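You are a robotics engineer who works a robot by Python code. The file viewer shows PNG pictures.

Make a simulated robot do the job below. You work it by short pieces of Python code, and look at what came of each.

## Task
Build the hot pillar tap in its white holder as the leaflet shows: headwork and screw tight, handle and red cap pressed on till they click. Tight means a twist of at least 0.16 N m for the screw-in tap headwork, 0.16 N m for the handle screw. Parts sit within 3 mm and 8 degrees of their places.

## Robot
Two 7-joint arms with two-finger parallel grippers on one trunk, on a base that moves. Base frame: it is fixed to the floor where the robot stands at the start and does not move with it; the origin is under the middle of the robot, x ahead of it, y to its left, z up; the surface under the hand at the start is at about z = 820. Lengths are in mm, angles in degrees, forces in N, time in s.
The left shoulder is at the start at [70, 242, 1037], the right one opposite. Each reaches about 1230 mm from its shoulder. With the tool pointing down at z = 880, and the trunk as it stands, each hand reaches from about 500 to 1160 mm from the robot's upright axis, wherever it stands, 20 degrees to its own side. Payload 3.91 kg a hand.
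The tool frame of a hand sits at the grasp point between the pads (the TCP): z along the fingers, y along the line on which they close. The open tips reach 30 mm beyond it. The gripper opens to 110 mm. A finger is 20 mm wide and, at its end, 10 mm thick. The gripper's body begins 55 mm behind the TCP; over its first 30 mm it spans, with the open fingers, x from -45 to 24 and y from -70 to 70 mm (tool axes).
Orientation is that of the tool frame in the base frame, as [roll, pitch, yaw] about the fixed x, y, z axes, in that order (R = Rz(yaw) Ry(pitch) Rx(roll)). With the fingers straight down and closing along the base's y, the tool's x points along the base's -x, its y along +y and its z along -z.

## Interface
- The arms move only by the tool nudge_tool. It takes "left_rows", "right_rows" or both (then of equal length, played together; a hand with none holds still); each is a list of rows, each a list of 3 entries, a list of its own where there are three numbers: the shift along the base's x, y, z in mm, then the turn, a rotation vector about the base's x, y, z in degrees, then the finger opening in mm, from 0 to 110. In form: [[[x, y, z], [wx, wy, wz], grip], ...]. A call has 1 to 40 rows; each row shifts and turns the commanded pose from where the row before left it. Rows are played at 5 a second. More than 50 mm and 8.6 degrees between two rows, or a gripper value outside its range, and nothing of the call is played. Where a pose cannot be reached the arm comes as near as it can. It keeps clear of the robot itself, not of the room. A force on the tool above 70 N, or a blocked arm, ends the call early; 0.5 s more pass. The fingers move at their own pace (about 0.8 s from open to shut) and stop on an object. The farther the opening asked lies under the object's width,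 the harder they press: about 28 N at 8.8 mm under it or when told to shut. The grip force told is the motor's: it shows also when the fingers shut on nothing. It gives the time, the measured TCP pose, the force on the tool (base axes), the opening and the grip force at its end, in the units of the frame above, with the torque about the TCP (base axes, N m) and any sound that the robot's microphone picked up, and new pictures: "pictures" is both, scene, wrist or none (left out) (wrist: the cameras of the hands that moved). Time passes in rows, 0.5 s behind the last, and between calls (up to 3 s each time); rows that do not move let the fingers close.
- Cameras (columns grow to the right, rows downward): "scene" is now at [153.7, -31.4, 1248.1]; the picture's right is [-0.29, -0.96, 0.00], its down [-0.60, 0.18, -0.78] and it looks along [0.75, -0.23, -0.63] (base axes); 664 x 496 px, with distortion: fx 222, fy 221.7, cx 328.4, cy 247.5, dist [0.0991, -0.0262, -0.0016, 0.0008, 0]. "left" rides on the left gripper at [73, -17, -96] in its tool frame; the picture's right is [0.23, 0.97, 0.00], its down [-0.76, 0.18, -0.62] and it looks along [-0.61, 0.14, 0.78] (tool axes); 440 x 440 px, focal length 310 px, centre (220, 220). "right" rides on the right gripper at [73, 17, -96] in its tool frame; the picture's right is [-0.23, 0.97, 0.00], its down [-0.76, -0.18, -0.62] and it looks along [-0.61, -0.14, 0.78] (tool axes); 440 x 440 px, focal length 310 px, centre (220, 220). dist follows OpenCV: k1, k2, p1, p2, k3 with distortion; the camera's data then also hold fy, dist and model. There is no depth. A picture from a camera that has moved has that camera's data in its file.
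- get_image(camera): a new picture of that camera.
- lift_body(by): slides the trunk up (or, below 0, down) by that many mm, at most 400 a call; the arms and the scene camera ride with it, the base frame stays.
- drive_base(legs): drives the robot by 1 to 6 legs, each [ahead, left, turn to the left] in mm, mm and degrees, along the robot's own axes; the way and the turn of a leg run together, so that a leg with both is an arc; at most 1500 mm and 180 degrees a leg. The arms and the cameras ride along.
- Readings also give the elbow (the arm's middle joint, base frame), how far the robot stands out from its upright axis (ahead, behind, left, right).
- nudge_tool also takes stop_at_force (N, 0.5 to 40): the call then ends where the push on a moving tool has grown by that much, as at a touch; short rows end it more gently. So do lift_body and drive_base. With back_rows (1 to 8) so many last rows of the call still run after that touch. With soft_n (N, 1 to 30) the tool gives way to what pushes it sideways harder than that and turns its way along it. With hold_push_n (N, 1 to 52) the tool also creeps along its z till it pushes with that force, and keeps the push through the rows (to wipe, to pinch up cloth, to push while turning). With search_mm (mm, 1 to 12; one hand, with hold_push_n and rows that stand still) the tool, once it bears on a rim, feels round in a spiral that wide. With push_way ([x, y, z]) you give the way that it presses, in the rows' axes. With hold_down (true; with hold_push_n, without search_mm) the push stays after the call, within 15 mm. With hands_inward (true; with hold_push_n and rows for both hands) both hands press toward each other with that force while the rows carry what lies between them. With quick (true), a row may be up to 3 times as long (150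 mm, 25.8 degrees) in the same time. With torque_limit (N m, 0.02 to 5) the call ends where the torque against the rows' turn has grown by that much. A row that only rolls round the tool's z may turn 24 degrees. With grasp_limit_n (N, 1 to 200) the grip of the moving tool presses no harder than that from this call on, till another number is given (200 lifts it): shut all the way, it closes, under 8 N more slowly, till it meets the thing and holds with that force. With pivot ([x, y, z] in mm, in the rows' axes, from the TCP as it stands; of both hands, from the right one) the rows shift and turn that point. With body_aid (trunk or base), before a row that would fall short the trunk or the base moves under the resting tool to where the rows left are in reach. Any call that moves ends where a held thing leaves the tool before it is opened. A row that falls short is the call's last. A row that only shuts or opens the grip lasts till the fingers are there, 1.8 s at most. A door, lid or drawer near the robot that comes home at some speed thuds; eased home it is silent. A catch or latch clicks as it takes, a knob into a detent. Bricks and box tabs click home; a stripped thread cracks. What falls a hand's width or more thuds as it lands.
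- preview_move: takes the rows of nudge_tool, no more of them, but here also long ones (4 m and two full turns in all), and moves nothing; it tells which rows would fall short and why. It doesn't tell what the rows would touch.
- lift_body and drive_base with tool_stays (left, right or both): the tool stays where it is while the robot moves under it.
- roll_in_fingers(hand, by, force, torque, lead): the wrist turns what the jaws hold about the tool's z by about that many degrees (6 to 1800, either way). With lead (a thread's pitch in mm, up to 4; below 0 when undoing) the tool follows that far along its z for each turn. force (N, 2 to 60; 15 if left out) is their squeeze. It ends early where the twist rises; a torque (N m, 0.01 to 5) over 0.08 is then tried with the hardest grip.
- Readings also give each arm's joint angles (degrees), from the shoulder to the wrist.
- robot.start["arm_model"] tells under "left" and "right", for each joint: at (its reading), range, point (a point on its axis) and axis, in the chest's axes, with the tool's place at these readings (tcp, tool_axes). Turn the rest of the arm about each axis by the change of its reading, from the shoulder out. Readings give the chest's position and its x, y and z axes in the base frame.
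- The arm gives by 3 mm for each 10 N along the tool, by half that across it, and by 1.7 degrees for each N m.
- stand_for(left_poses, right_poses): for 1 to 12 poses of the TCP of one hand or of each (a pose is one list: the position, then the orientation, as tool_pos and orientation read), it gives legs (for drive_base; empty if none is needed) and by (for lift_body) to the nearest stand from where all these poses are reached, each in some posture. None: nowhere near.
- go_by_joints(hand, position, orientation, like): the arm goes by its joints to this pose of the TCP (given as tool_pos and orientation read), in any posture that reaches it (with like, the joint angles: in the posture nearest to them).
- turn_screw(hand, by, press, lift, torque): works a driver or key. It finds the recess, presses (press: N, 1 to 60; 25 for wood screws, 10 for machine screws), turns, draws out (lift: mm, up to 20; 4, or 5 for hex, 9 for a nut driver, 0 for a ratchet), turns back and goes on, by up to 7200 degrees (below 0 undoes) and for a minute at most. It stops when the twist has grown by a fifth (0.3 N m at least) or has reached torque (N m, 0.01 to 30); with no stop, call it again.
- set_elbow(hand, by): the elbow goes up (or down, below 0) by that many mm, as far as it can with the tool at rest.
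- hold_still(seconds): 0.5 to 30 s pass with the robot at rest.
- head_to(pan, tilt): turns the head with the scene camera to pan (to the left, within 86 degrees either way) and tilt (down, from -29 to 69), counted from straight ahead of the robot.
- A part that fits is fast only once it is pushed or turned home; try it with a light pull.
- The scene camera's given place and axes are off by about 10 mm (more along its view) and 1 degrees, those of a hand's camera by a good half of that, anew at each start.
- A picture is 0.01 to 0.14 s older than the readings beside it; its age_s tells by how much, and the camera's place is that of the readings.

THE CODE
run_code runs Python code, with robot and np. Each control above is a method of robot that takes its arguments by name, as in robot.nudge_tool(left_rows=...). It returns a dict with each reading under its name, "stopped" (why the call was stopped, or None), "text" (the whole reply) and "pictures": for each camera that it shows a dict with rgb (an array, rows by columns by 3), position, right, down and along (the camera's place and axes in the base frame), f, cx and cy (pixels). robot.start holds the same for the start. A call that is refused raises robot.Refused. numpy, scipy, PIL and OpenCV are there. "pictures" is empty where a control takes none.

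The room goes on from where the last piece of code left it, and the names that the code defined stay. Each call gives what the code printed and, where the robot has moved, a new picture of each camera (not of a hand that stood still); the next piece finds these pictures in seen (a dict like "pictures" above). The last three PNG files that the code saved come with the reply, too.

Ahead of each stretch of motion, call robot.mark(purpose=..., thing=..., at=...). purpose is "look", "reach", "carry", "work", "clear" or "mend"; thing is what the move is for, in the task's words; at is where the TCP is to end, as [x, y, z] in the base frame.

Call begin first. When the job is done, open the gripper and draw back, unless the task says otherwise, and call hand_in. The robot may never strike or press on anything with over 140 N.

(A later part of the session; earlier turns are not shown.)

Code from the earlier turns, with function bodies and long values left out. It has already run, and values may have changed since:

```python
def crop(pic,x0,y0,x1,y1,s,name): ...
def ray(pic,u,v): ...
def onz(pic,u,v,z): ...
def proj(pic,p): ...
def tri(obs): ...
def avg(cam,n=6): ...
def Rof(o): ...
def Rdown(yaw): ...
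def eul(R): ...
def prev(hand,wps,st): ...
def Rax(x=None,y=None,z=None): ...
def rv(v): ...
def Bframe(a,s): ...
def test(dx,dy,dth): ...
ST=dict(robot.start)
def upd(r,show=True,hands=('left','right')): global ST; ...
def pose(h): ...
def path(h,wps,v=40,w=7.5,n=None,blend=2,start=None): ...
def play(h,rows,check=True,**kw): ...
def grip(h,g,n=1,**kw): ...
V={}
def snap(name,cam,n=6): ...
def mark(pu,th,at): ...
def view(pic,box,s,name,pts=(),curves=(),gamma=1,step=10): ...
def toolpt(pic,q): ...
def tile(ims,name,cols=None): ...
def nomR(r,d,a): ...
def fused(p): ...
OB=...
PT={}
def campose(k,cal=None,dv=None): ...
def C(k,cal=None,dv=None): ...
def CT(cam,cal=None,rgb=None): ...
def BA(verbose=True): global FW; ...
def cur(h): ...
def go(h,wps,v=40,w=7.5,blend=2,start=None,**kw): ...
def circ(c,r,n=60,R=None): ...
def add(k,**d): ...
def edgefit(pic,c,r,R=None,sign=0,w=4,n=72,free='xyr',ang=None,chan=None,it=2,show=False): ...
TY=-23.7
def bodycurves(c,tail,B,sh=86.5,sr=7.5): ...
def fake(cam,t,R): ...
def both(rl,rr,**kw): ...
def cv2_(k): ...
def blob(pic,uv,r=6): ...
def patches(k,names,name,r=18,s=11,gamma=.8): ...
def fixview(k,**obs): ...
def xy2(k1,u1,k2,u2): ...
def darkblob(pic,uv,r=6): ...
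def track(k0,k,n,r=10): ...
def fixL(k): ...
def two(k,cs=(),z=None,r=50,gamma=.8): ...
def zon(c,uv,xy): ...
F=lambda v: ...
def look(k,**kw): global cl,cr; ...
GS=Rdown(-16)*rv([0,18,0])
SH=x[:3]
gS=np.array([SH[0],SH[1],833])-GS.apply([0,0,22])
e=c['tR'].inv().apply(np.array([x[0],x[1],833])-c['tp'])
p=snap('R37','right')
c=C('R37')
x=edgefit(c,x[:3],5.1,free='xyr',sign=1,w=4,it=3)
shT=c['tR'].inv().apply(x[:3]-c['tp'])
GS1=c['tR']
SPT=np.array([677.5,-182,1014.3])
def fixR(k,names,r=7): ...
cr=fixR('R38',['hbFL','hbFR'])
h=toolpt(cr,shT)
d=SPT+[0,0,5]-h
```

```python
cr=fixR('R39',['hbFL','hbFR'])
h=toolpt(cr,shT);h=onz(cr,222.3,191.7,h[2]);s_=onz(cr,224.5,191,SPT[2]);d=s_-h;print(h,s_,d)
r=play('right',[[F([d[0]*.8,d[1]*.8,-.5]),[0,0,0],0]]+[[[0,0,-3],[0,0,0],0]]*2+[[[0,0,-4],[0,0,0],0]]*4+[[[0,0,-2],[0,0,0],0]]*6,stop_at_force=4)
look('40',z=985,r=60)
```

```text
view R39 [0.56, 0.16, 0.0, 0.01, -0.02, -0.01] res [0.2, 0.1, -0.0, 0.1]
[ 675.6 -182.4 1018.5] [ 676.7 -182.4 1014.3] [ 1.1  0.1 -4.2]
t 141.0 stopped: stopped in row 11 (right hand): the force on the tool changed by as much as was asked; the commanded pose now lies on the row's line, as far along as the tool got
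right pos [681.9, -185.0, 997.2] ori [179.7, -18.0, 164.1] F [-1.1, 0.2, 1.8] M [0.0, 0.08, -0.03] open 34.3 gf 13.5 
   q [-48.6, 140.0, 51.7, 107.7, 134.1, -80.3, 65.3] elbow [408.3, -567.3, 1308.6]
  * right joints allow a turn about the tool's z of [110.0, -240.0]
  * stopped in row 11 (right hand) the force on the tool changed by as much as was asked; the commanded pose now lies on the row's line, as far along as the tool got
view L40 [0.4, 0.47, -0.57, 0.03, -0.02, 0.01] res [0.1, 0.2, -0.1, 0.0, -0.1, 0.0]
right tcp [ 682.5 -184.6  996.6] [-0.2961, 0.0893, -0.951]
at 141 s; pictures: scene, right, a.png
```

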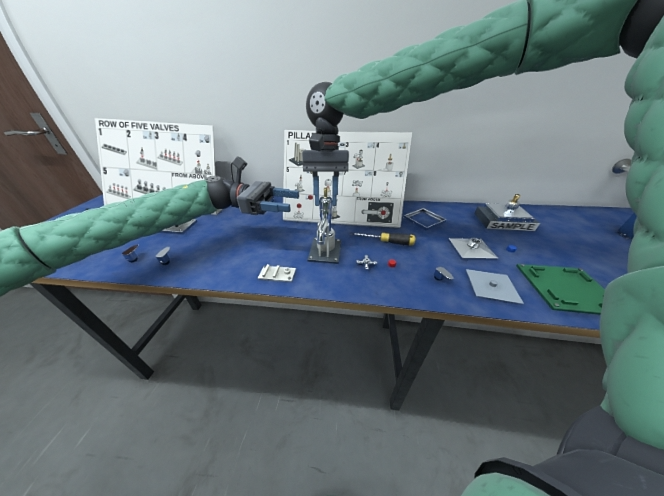

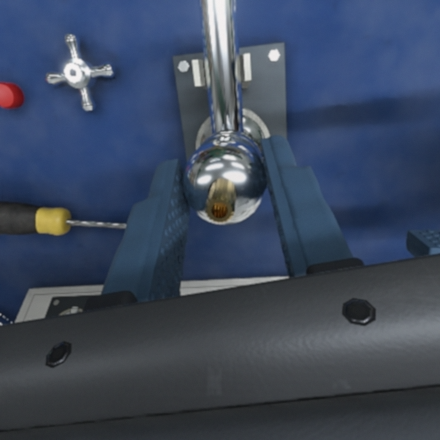

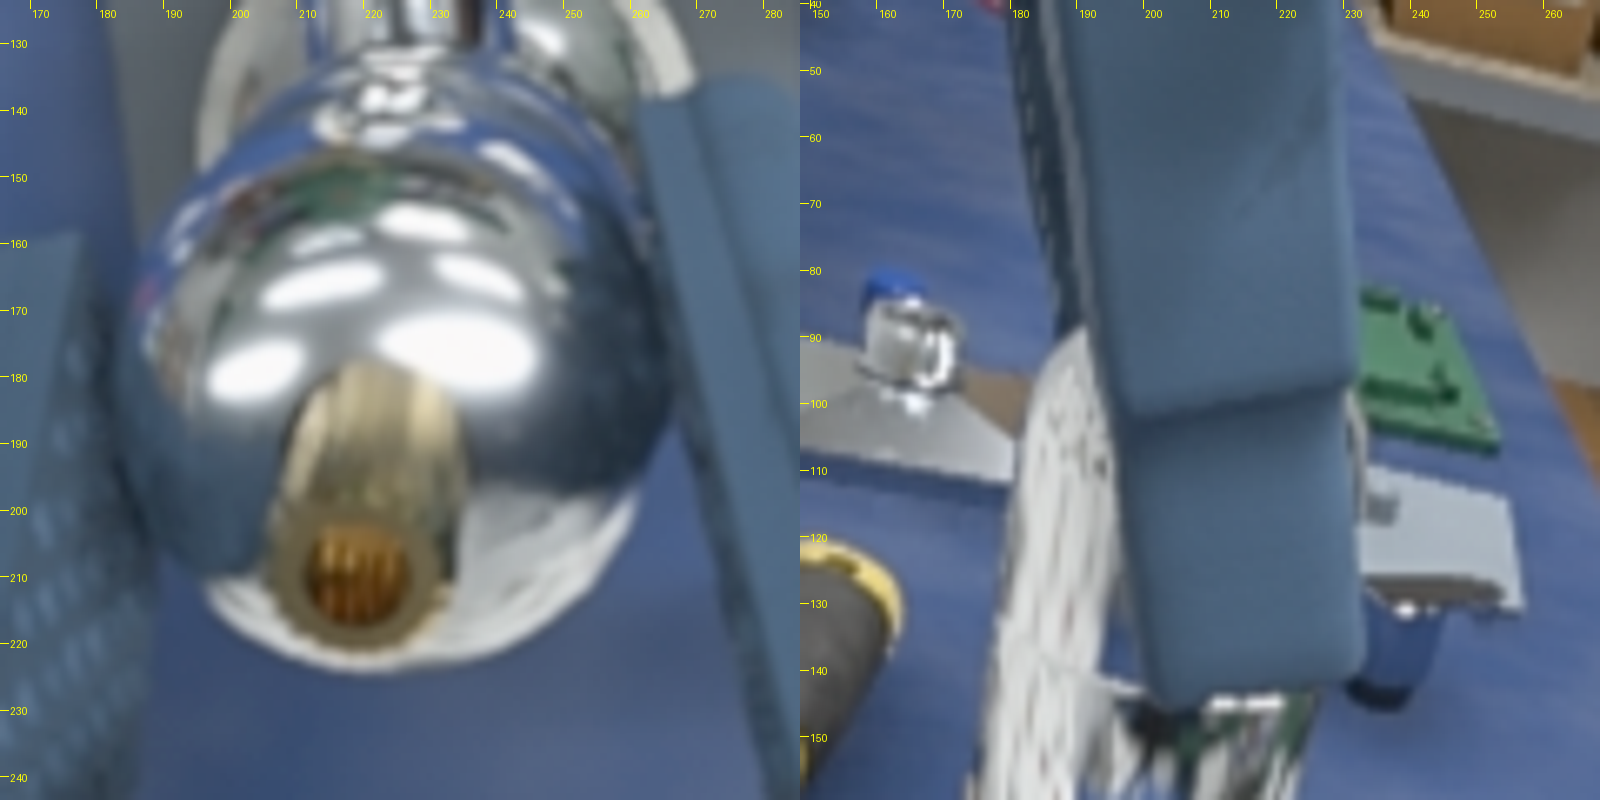

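```python
cr=fixR('R40',['hbFL','hbFR'])
HD=PT['handle'].copy();print(HD,proj(cr,HD));print('spindle',onz(cr,219,210.3,SPT[2]))
ends=[onz(cr,u,v,831) for u,v in ((71,35),(88.5,110),(46.5,79),(113,70.5))];print(ends)
d1=ends[1]-ends[0];d2=ends[3]-ends[2];hy=(np.degrees(np.arctan2(d1[1],d1[0]))+np.degrees(np.arctan2(d2[1],d2[0]))-90)/2;print(hy,np.linalg.norm(d1),np.linalg.norm(d2))
t,R=cur('right')
mark('clear','chrome shroud',t+[0,0,60]);grip('right',50)
mark('reach','cross handle',[HD[0],HD[1],854])
go('right',[(t+[0,0,62],None,50),([590,-265,1020],Rdown(5),56),([HD[0],HD[1],900],Rdown(hy+45),56)],v=35,blend=1.4)
snap('L41','left');p=snap('R41','right');c=C('R41');cl=fixL('L41')
i1=view(p,(150,60,300,210),5.4,'a.png',gamma=.8,pts=[proj(c,HD)]+[proj(c,e) for e in ends])
i2=view(V['L41'],(150,35,280,180),5.6,'a.png');tile([i1,i2],'a.png')
```

```text
view R40 [0.04, -0.58, 1.07, -0.02, 0.01, -0.0] res [1.3, 0.2, -1.5, 0.1]
[ 568.5 -268.8  840.5] [74.1 72.1]
spindle [ 677.8 -183.5 1014.3]
[array([ 543.3, -257.6,  831. ]), array([ 594.9, -280.6,  831. ]), array([ 557.7, -296.7,  831. ]), array([ 580.9, -243.3,  831. ])]
-23.725691485552904 56.520258664680895 58.18827444747906
t 142.0 stopped: None
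right pos [683.1, -183.0, 996.0] ori [179.7, -18.0, 164.1] F [0.6, -0.3, -0.3] M [-0.01, 0.0, -0.01] open 50.3 gf 0.0 
   q [-48.6, 140.0, 51.7, 107.7, 134.1, -80.3, 65.2] elbow [408.3, -567.3, 1308.6]
  * left_mean force [0.31, -0.04, 0.18]
  * right_mean force [-0.18, 0.36, 0.8]
  * right joints allow a turn about the tool's z of [110.0, -240.0]
t 144.7 stopped: None
right pos [568.8, -269.9, 899.1] ori [-180.0, -0.1, -158.9] F [-0.3, 0.2, 0.3] M [0.0, -0.03, -0.02] open 56.3 gf 0.1 
   q [-46.3, 122.8, 46.9, 132.0, 103.6, -72.3, 42.9] elbow [314.1, -682.9, 1237.9]
  * right joints allow a turn about the tool's z of [140.0, -210.0]
view L41 [0.62, 0.28, -0.53, 0.02, -0.03, 0.0] res [-0.2, -0.0, -0.1, 0.1, 0.1, 0.2]
at 145 s; pictures: scene, right, a.png
```

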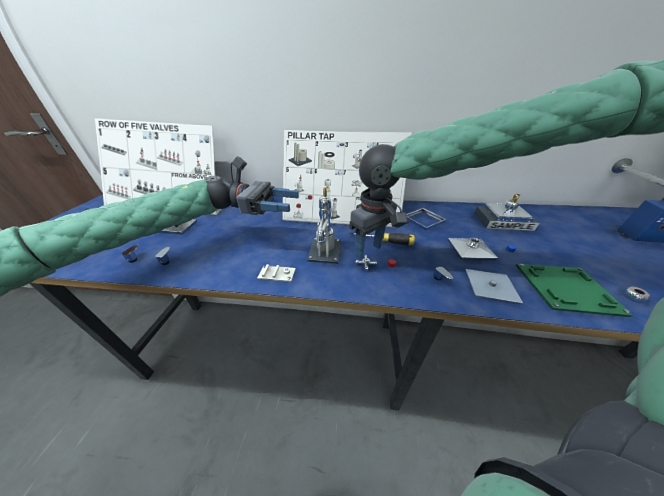

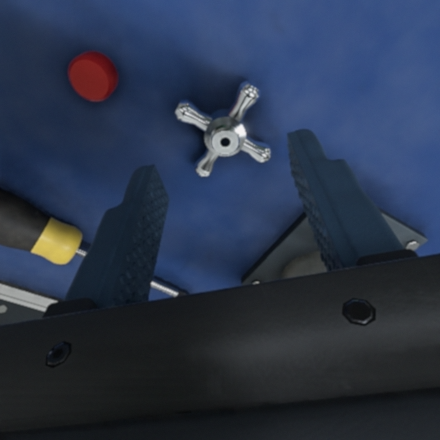

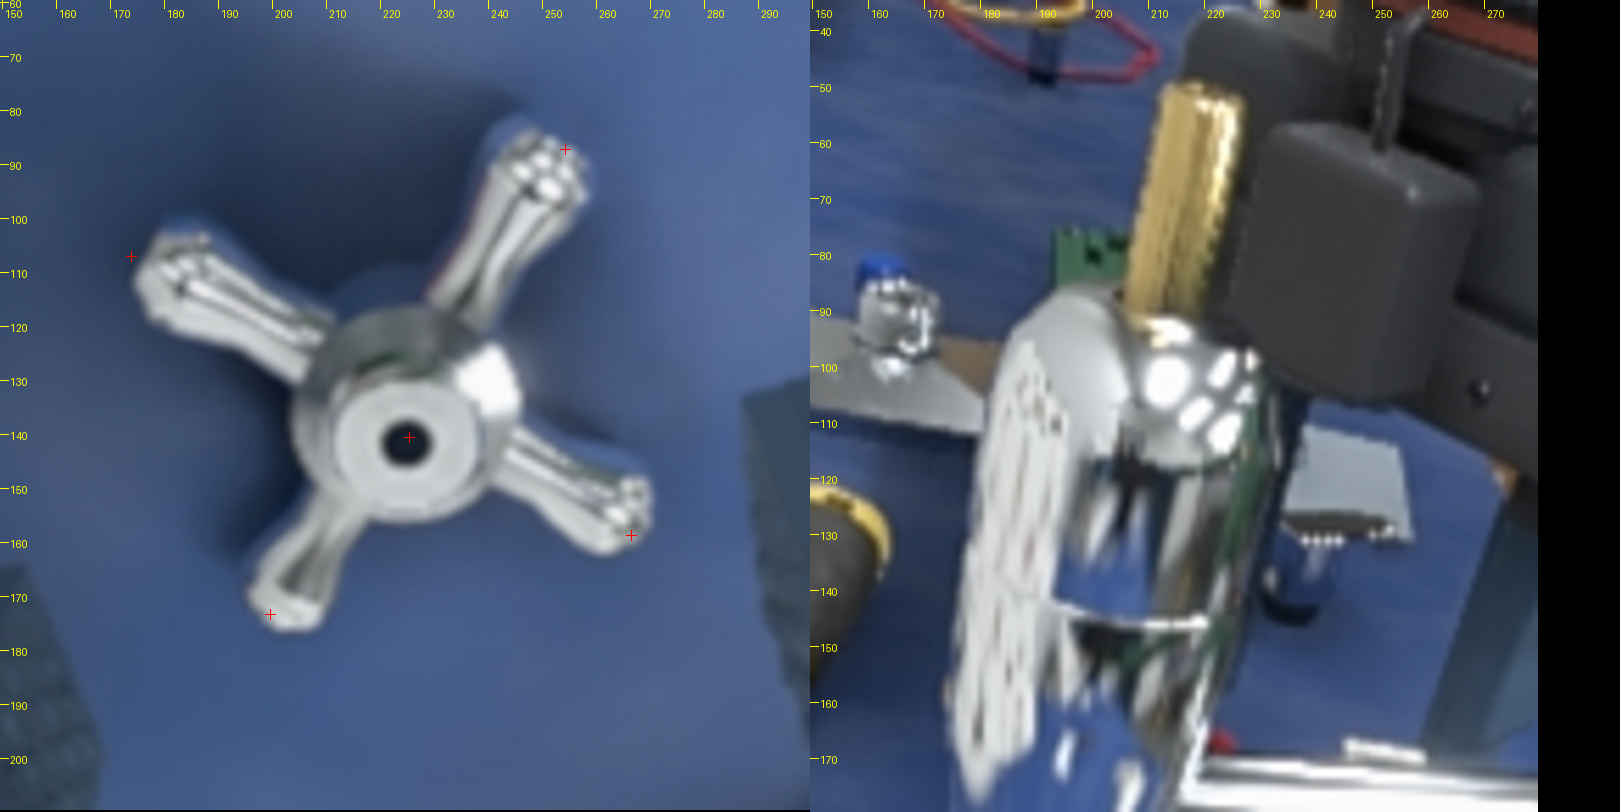

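```python
h=onz(c,224.9,141.7,HD[2]);print(h)
go('right',[([h[0],h[1],854.3],Rdown(hy+45),56)],v=22,start=(c['tp'],c['tR']))
p=snap('R42','right');c=C('R42')
x=edgefit(c,h,2.3,free='xyr',sign=1,w=3,it=3);e=c['tR'].inv().apply(x[:3]-c['tp']);print(e,c['tp'])
view(p,(140,90,310,240),6,'a.png',gamma=.8,pts=[proj(c,x[:3])])
```

```text
[ 569.1 -269.   840.5]
t 145.8 stopped: None
right pos [569.3, -267.7, 855.3] ori [-179.8, 0.1, -159.0] F [0.3, 0.5, 0.2] M [0.0, 0.02, 0.0] open 56.3 gf 0.0 
   q [-49.3, 124.0, 44.3, 132.4, 98.9, -68.3, 44.9] elbow [332.8, -674.0, 1230.1]
  * right joints allow a turn about the tool's z of [130.0, -210.0]
fit [569.55, -269.05, 840.48, 2.51] med res 0.08
[ 0.1 -0.8 15. ] [ 569.3 -268.2  855.5]
at 146 s; pictures: scene, right, a.png
```

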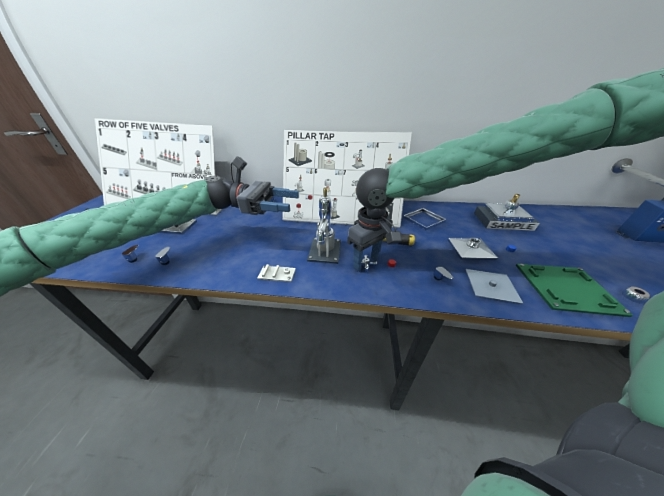

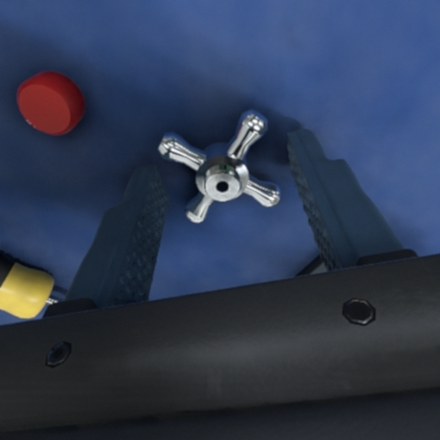

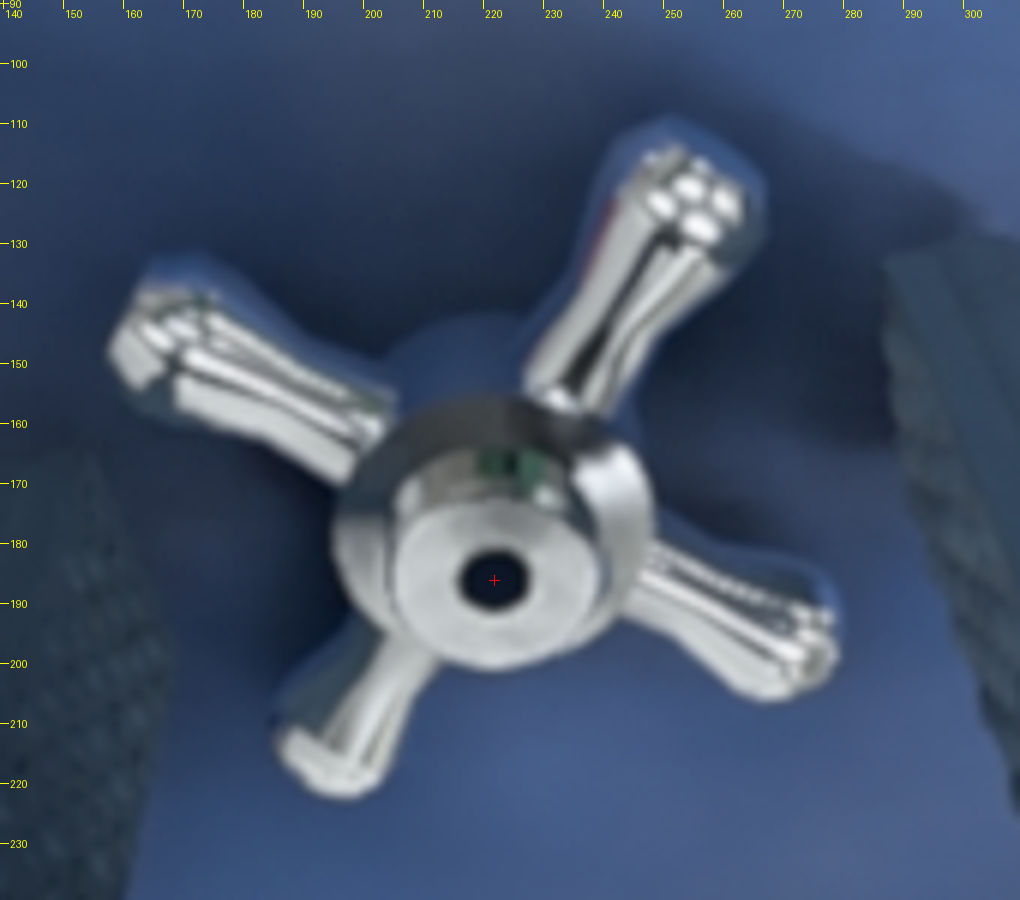

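```python
r=play('right',[[F(c['tR'].apply([0,-.7,1.3])),[0,0,0],56],[[0,0,0],[0,0,0],0]],grasp_limit_n=200)
p=snap('R43','right');c=C('R43')
x=edgefit(c,x[:3],2.5,free='xyr',sign=1,w=3,it=3);hdT=c['tR'].inv().apply(x[:3]-c['tp']);print(hdT,c['tp']);GH=c['tR']
view(p,(140,90,310,240),6,'a.png',gamma=.8,pts=[proj(c,x[:3])])
```

```text
t 146.9 stopped: None
right pos [569.1, -269.0, 854.7] ori [-180.0, 0.1, -159.0] F [-1.0, 0.2, 1.3] M [0.0, -0.02, 0.0] open 32.5 gf 28.0 
   q [-49.4, 123.8, 44.2, 132.4, 98.9, -68.2, 44.7] elbow [331.5, -677.8, 1226.6]
  * right joints allow a turn about the tool's z of [130.0, -210.0]
fit [570.14, -269.25, 840.48, 2.58] med res 0.1
[-0.5 -0.2 13.6] [ 569.6 -269.2  854.1]
at 147 s; pictures: scene, right, a.png
```

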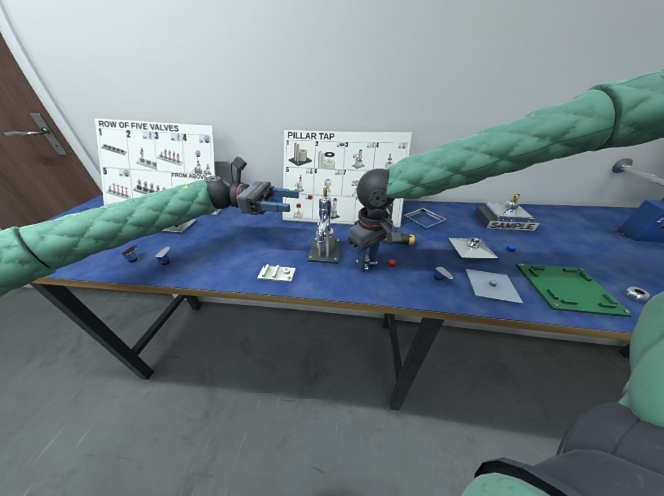

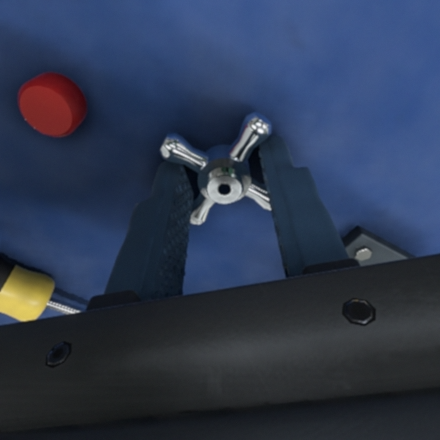

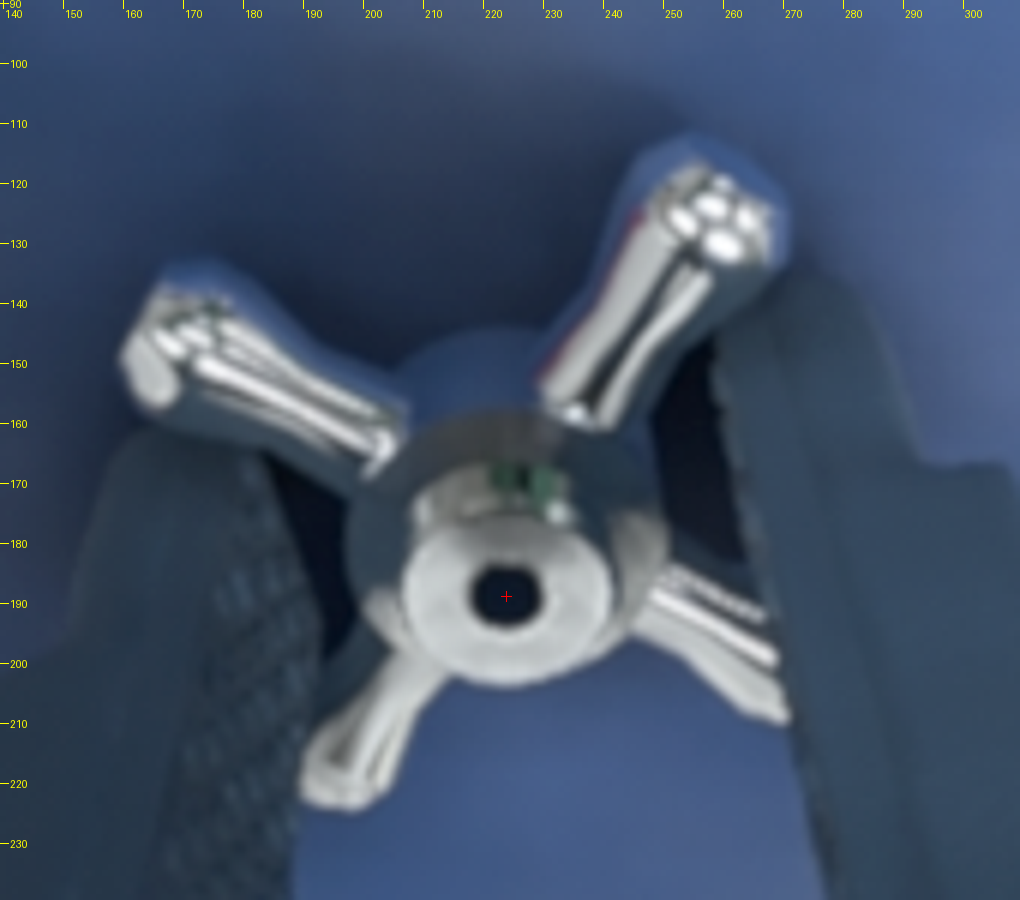

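```python
mark('carry','cross handle',[SPT[0],SPT[1],1033])
t=c['tp']
go('right',[(t+[0,0,60],None,None),([625,-225,1065],None,None),([SPT[0],SPT[1],1066],Rdown(TY+45),None),([SPT[0],SPT[1],1054],None,None)],blend=2.2)
look('44',z=1015,r=55)
```

```text
t 149.5 stopped: None
right pos [675.1, -183.2, 1053.6] ori [180.0, 0.1, -158.4] F [0.0, 0.0, -0.1] M [-0.02, -0.01, -0.02] open 32.5 gf 27.9 
   q [-44.1, 137.6, 56.8, 113.6, 119.8, -78.7, 36.9] elbow [380.0, -582.2, 1326.8]
  * right joints allow a turn about the tool's z of [140.0, -210.0]
view L44 [0.28, 0.2, -0.28, 0.01, -0.02, -0.01] res [-0.2, -0.1, -0.0, 0.1, 0.2, 0.1]
right tcp [ 675.7 -183.2 1053. ] [0.0007, 0.0007, -1.0]
at 149 s; pictures: scene, right, a.png
```

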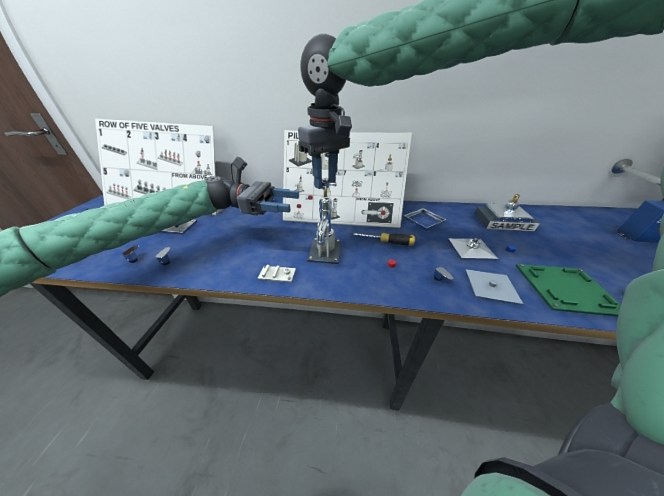

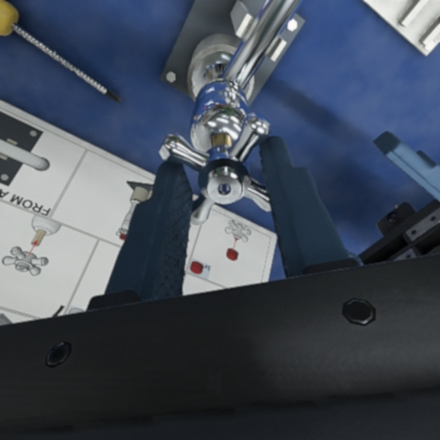

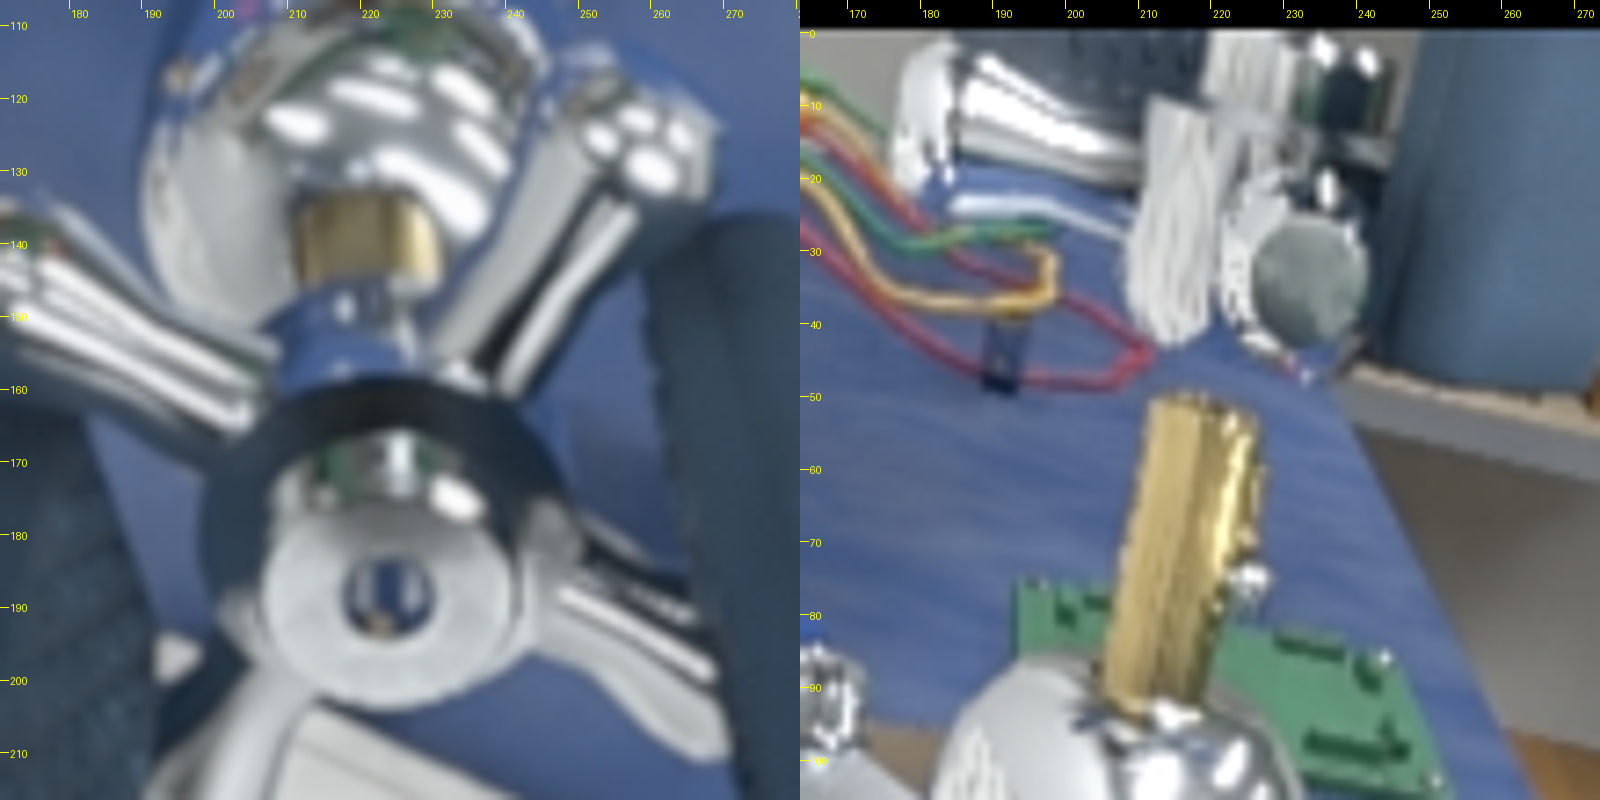

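```python
cr=fixR('R44',['hbFL','hbBR'],6)
s_=xy2('L44',(219.6,52),'R44',(220.9,142));h=xy2('L44',(232.2,5.5),'R44',(223.8,188.8));h2=xy2('L44',(226.4,37),'R44',(223.2,178));print(s_,h,h2,cr['tp'])
s2=xy2('L44',(212.3,90),'R44',(220.7,138));print(s2)
two('44',[([h[0],h[1],1034.5],7.2),([h[0],h[1],1021],10.6),([h[0],h[1],1033],10.6),([s_[0],s_[1],1013.5],4.4),([s_[0],s_[1],993],4.4)],z=1015,r=55)
```

```text
view R44 [0.36, 1.29, 0.13, 0.07, -0.02, -0.0] res [0.2, 0.1, 0.2, 0.1]
[ 676.4 -182.8 1014.4  995.8] [ 674.8 -182.2 1038.  1042.1] [ 674.2 -182.5 1022.7 1035. ] [ 676.  -182.  1053.1]
[ 676.1 -182.9  992.3  991.7]
at 149 s; pictures: a.png
```

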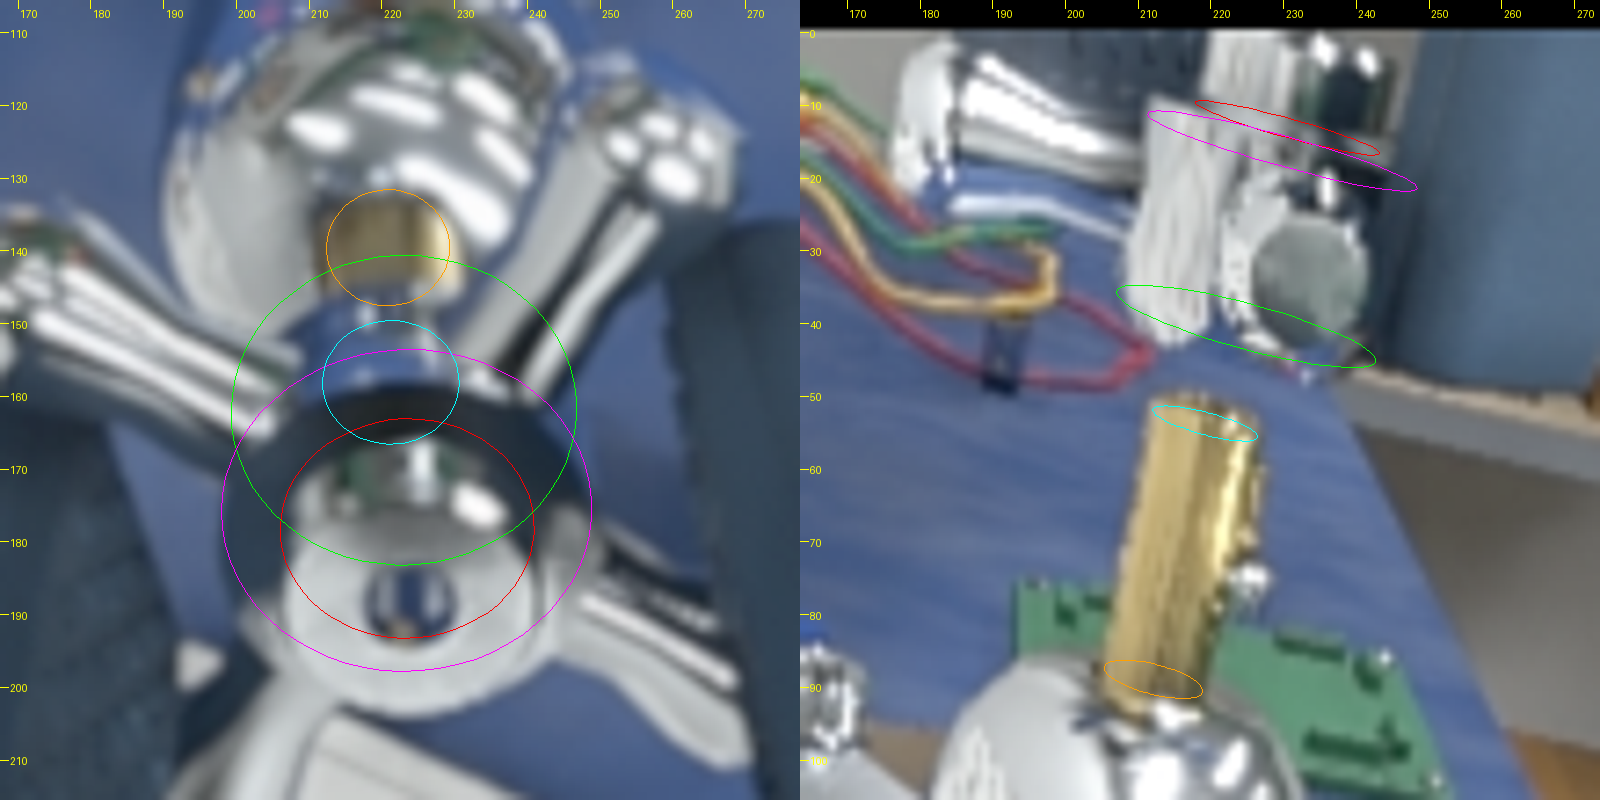

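```python
r=play('right',[[[1.3,-.6,-1.5],[0,0,0],0]]+[[[0,0,-2],[0,0,0],0]]*12,stop_at_force=5)
look('45',z=1010,r=55)
```

```text
t 152.8 stopped: stopped in row 13 (right hand): the force on the tool changed by as much as was asked; the commanded pose now lies on the row's line, as far along as the tool got
right pos [676.9, -181.7, 1031.1] ori [179.9, 0.0, -158.4] F [0.6, -1.3, -2.0] M [0.05, -0.04, -0.02] open 32.5 gf 28.2 
   q [-45.0, 137.6, 55.6, 114.4, 118.5, -76.8, 37.2] elbow [382.0, -584.5, 1321.7]
  * right joints allow a turn about the tool's z of [140.0, -210.0]
  * heard snap
  * stopped in row 13 (right hand) the force on the tool changed by as much as was asked; the commanded pose now lies on the row's line, as far along as the tool got
view L45 [0.42, 0.18, -0.49, 0.02, -0.02, 0.0] res [0.0, -0.2, -0.1, 0.2, -0.1, 0.3]
right tcp [ 676.9 -182.  1030.6] [-0.0006, 0.0023, -1.0]
at 153 s; pictures: scene, right, a.png
```

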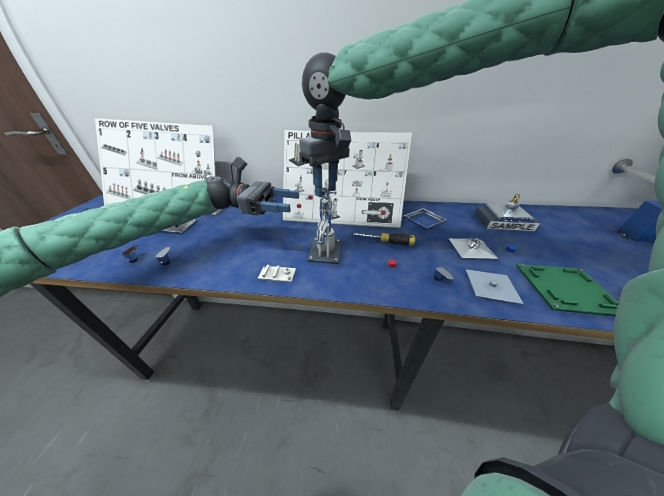

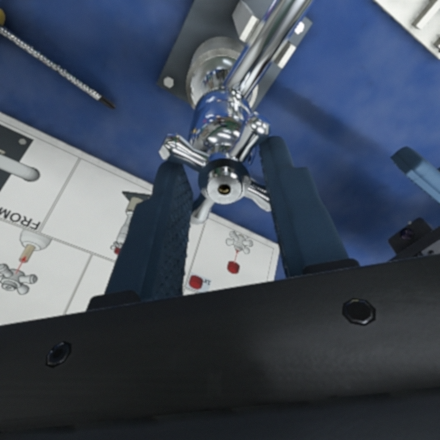

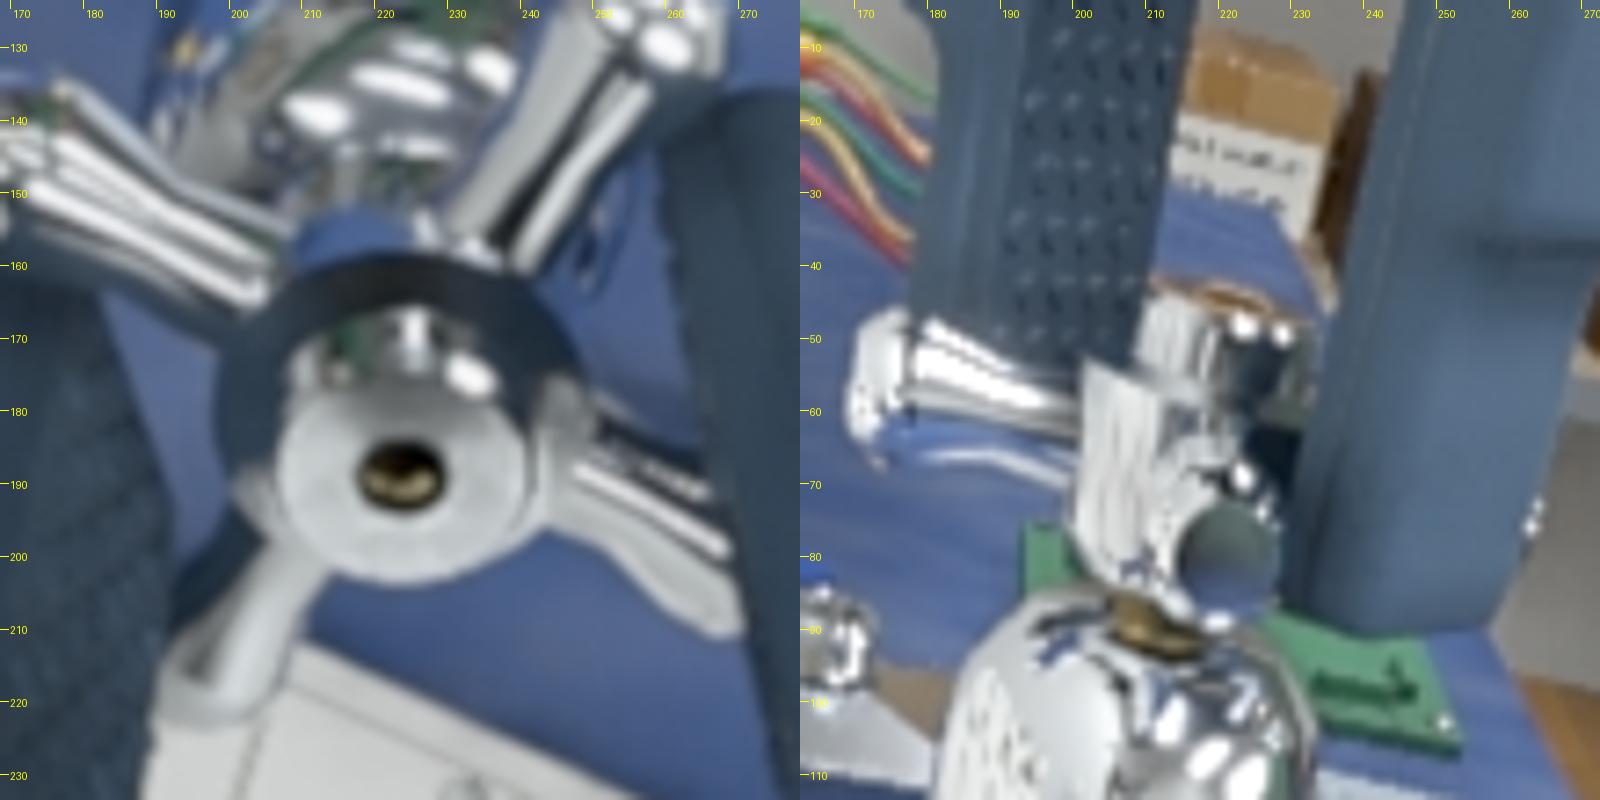

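```python
mark('work','cross handle',[SPT[0],SPT[1],1031])
Z=[[0,0,0],[0,0,0],0]
r=play('right',[[[0,0,-1.5],[0,0,0],0]]*3+[Z,Z],check=False)
snap('L46','left');print(fused(snap('R46','right'))[0])
r=play('right',[[[0,0,2.5],[0,0,0],0]]*2+[Z,Z,Z],check=False)
look('47',z=1010,r=55)
OB['_h']={'L45':(190,58)};print(track('L45','L46','_h',14),track('L45','L47','_h',14));del OB['_h']
```

```text
t 153.8 stopped: None
right pos [676.9, -181.5, 1031.1] ori [180.0, 0.1, -158.4] F [0.6, -0.3, 8.4] M [0.0, 0.03, 0.01] open 32.5 gf 28.0 
   q [-45.1, 137.7, 55.5, 114.3, 118.5, -76.8, 37.2] elbow [384.0, -583.5, 1321.8]
  * left_mean force [0.01, 0.16, -0.14]
  * right_mean force [-0.04, 0.07, 7.0]
  * right joints allow a turn about the tool's z of [140.0, -210.0]
[ 676.9 -181.8 1030.6]
t 154.9 stopped: None
right pos [677.0, -181.7, 1031.2] ori [180.0, 0.0, -158.4] F [-0.3, -0.5, -3.6] M [0.0, -0.01, 0.0] open 32.6 gf 28.0 
   q [-44.9, 137.7, 55.5, 114.4, 118.6, -76.8, 37.2] elbow [381.4, -584.0, 1320.2]
  * left_mean force [0.21, -0.02, 0.23]
  * right_mean force [-0.11, 0.03, -3.79]
  * right joints allow a turn about the tool's z of [140.0, -210.0]
view L47 [0.41, 0.31, -0.45, 0.02, -0.02, 0.0] res [-0.1, 0.1, -0.1, 0.1, 0.1, 0.1]
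right tcp [ 677.  -182.  1030.7] [-0.0003, 0.0012, -1.0]
(np.float64(189.5), np.float64(58.125)) (np.float64(189.875), np.float64(58.25))
at 155 s; pictures: scene, a.png
```

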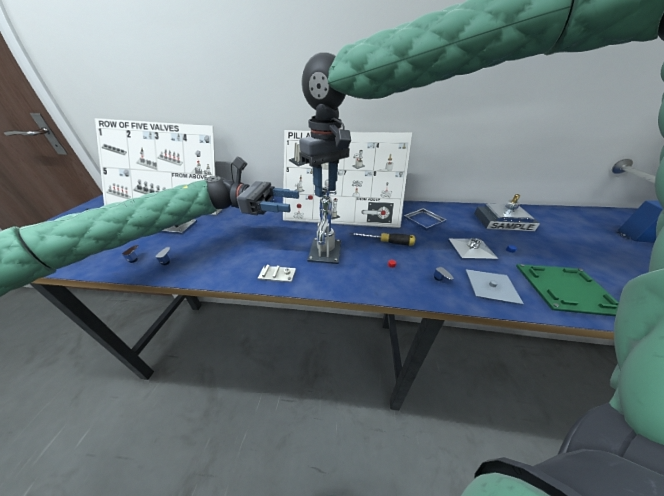

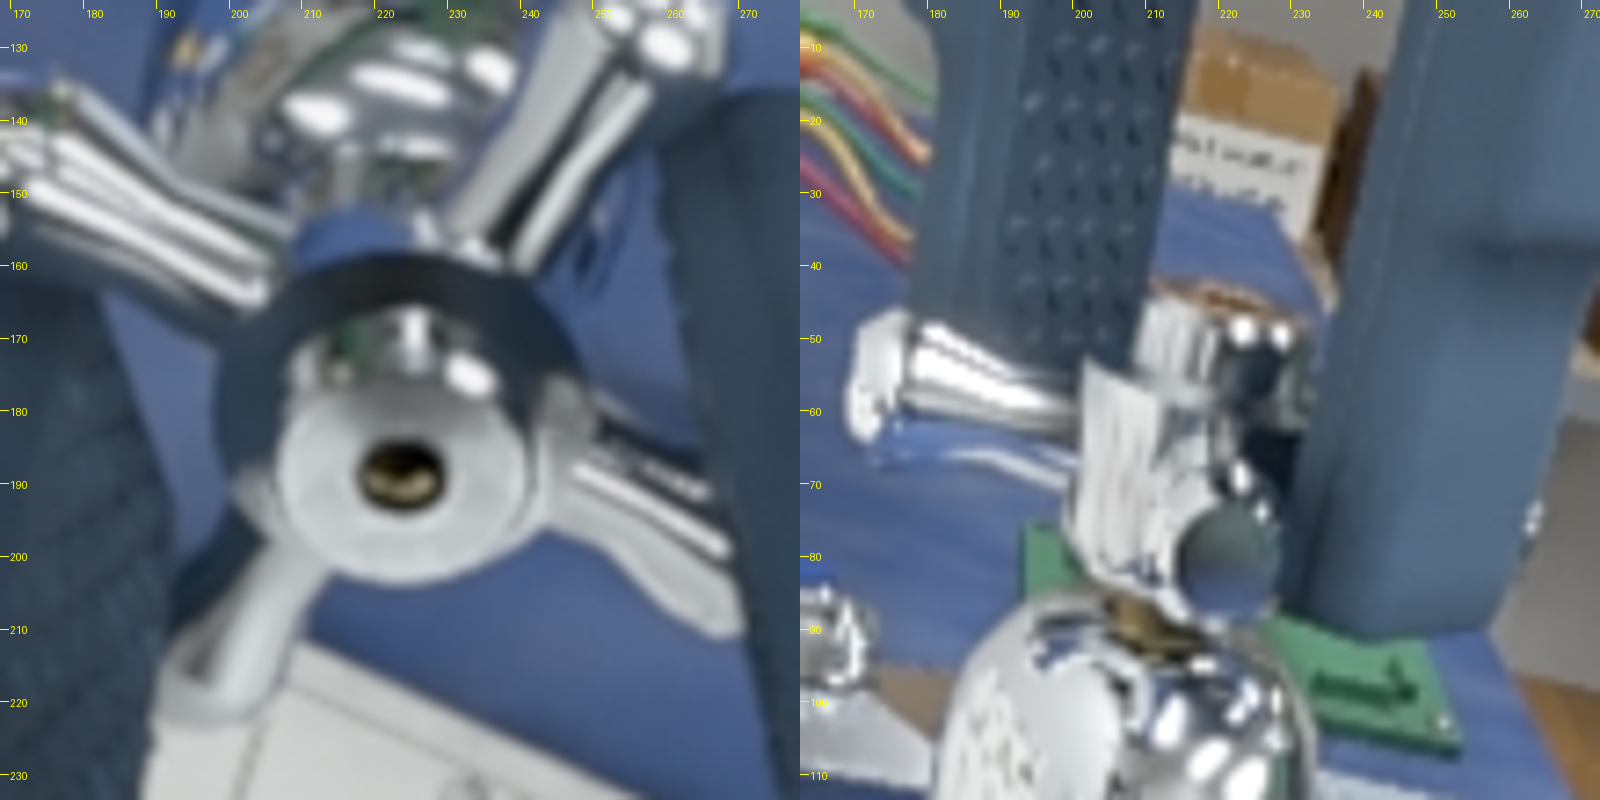

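```python
SC=PT['screw'].copy();print(SC)
ims=[]
for k in ('L3','L5','R19','R20','R31','L7'):
    c=C(k);u,v=proj(c,SC-[0,0,4]).astype(int)
    ims.append(view(V[k],(u-28,v-28,u+28,v+28),9,'a.png',curves=[proj(c,circ([*SC[:2],835],8.7))],gamma=1.2))
tile(ims,'a.png',3)
print(prev('right',[([640,-150,1100],Rdown(5)),([SC[0],SC[1],1060],Rdown(-5)),([SC[0],SC[1],865],Rdown(-5))],ST)['text'])
```

```text
[597.3 -51.  838.3]
every row is in reach
at 155 s; pictures: scene, a.png
```

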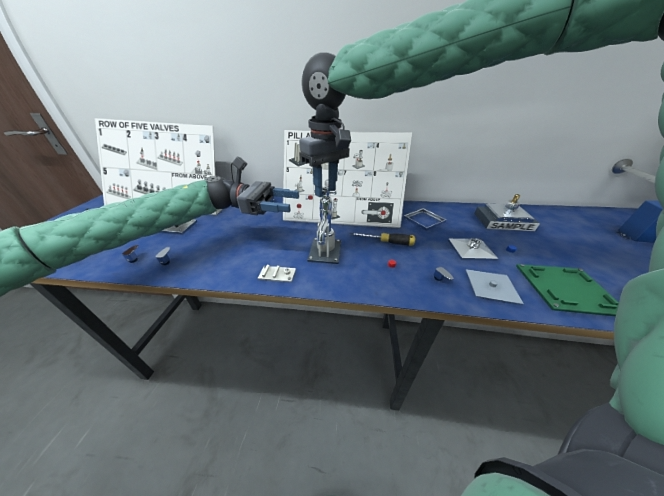

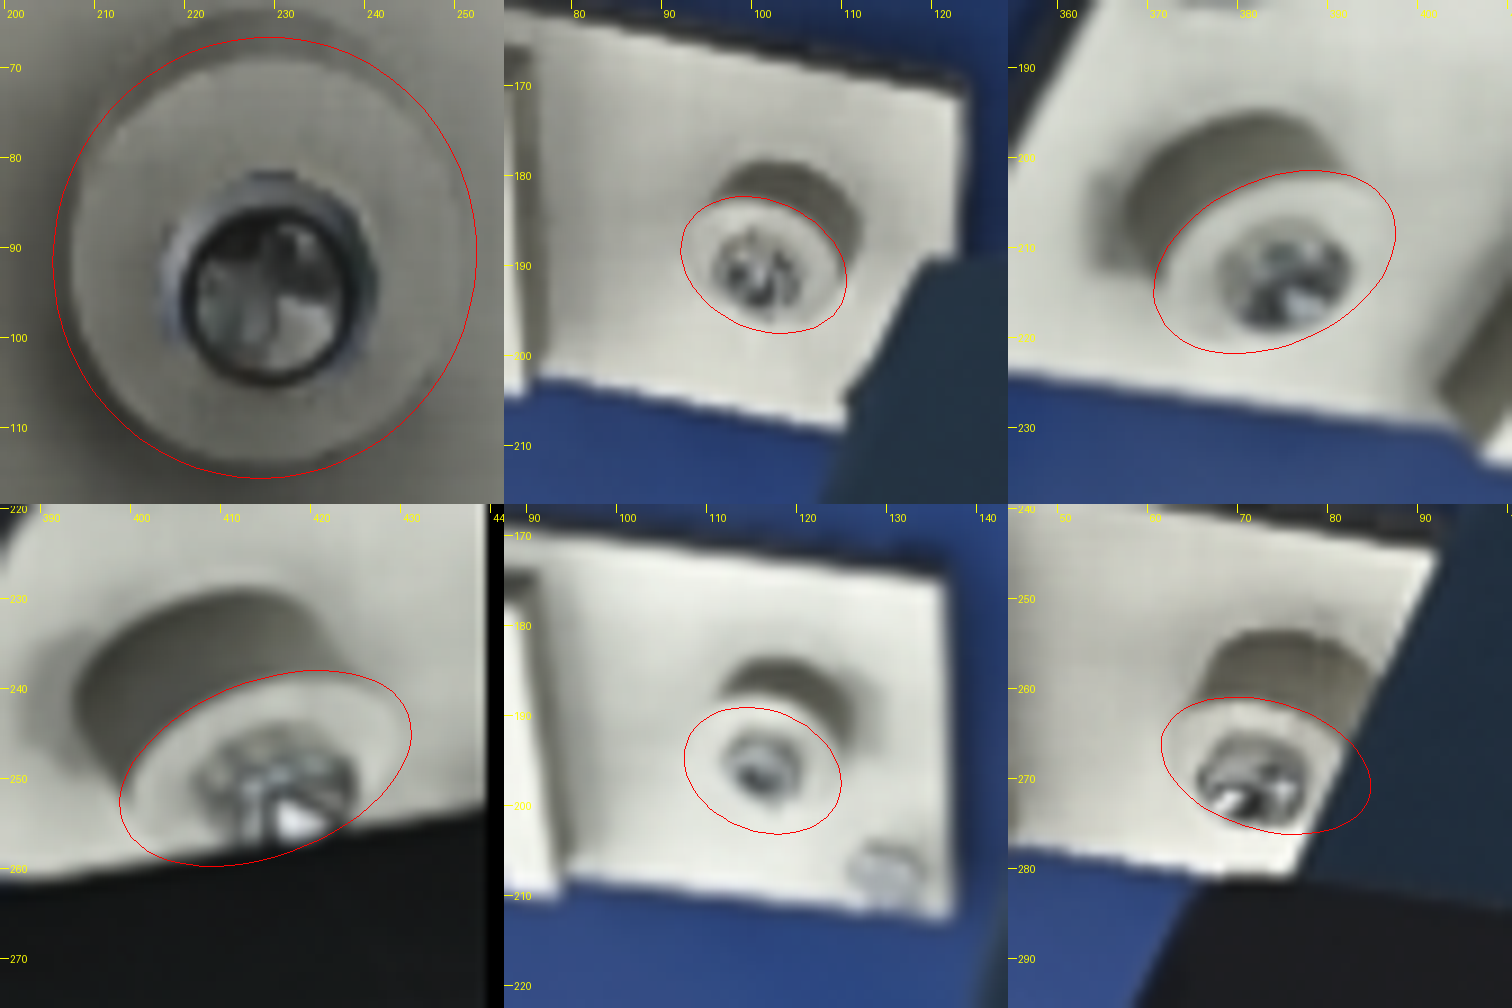

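```python
t,R=cur('right')
mark('clear','cross handle',t+[0,0,40]);grip('right',48)
mark('reach','handle screw',[SC[0],SC[1],865.3])
go('right',[(t+[0,0,42],None,48),([615,-85,1062],Rdown(-3),13),([SC[0]-3,SC[1],1000],Rdown(-5),13),([SC[0],SC[1],878],None,13)],v=35,blend=1.4)
snap('L48','left');p=snap('R48','right');c=C('R48');cl=fixL('L48');print(c['tp'],np.round(c['tR'].apply([0,0,1]),4).tolist())
i1=view(p,(170,100,280,210),7,'a.png',pts=[proj(c,PT[n]) for n in ('screw','bolt','c2','c3')],curves=[proj(c,circ([*SC[:2],835],8))])
i2=view(V['L48'],(160,20,280,140),6.5,'a.png');tile([i1,i2],'a.png')
```

```text
t 155.7 stopped: None
right pos [676.7, -181.1, 1033.6] ori [179.9, 0.0, -158.4] F [-0.2, -0.1, 0.5] M [-0.01, 0.02, 0.01] open 47.7 gf 0.0 
   q [-44.9, 137.7, 55.5, 114.3, 118.7, -76.9, 37.1] elbow [381.4, -584.0, 1320.2]
  * left_mean force [0.24, -0.26, -0.09]
  * right_mean force [0.25, 0.19, -1.73]
  * right joints allow a turn about the tool's z of [140.0, -210.0]
t 159.1 stopped: None
right pos [598.0, -50.9, 876.4] ori [-179.7, 0.2, 174.9] F [-0.2, -0.2, -0.3] M [0.04, 0.0, 0.03] open 12.6 gf 0.1 
   q [-63.1, 146.4, 64.2, 124.4, 102.8, -69.9, 88.7] elbow [493.4, -514.3, 1239.8]
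  * right joints allow a turn about the tool's z of [80.0, -260.0]
view L48 [0.23, 0.18, -0.51, 0.02, -0.01, -0.01] res [-0.1, -0.1, -0.2, 0.0, 0.2, 0.3]
[597.6 -51.3 875.9] [0.0017, -0.0054, -1.0]
at 159 s; pictures: scene, right, left, a.png
```

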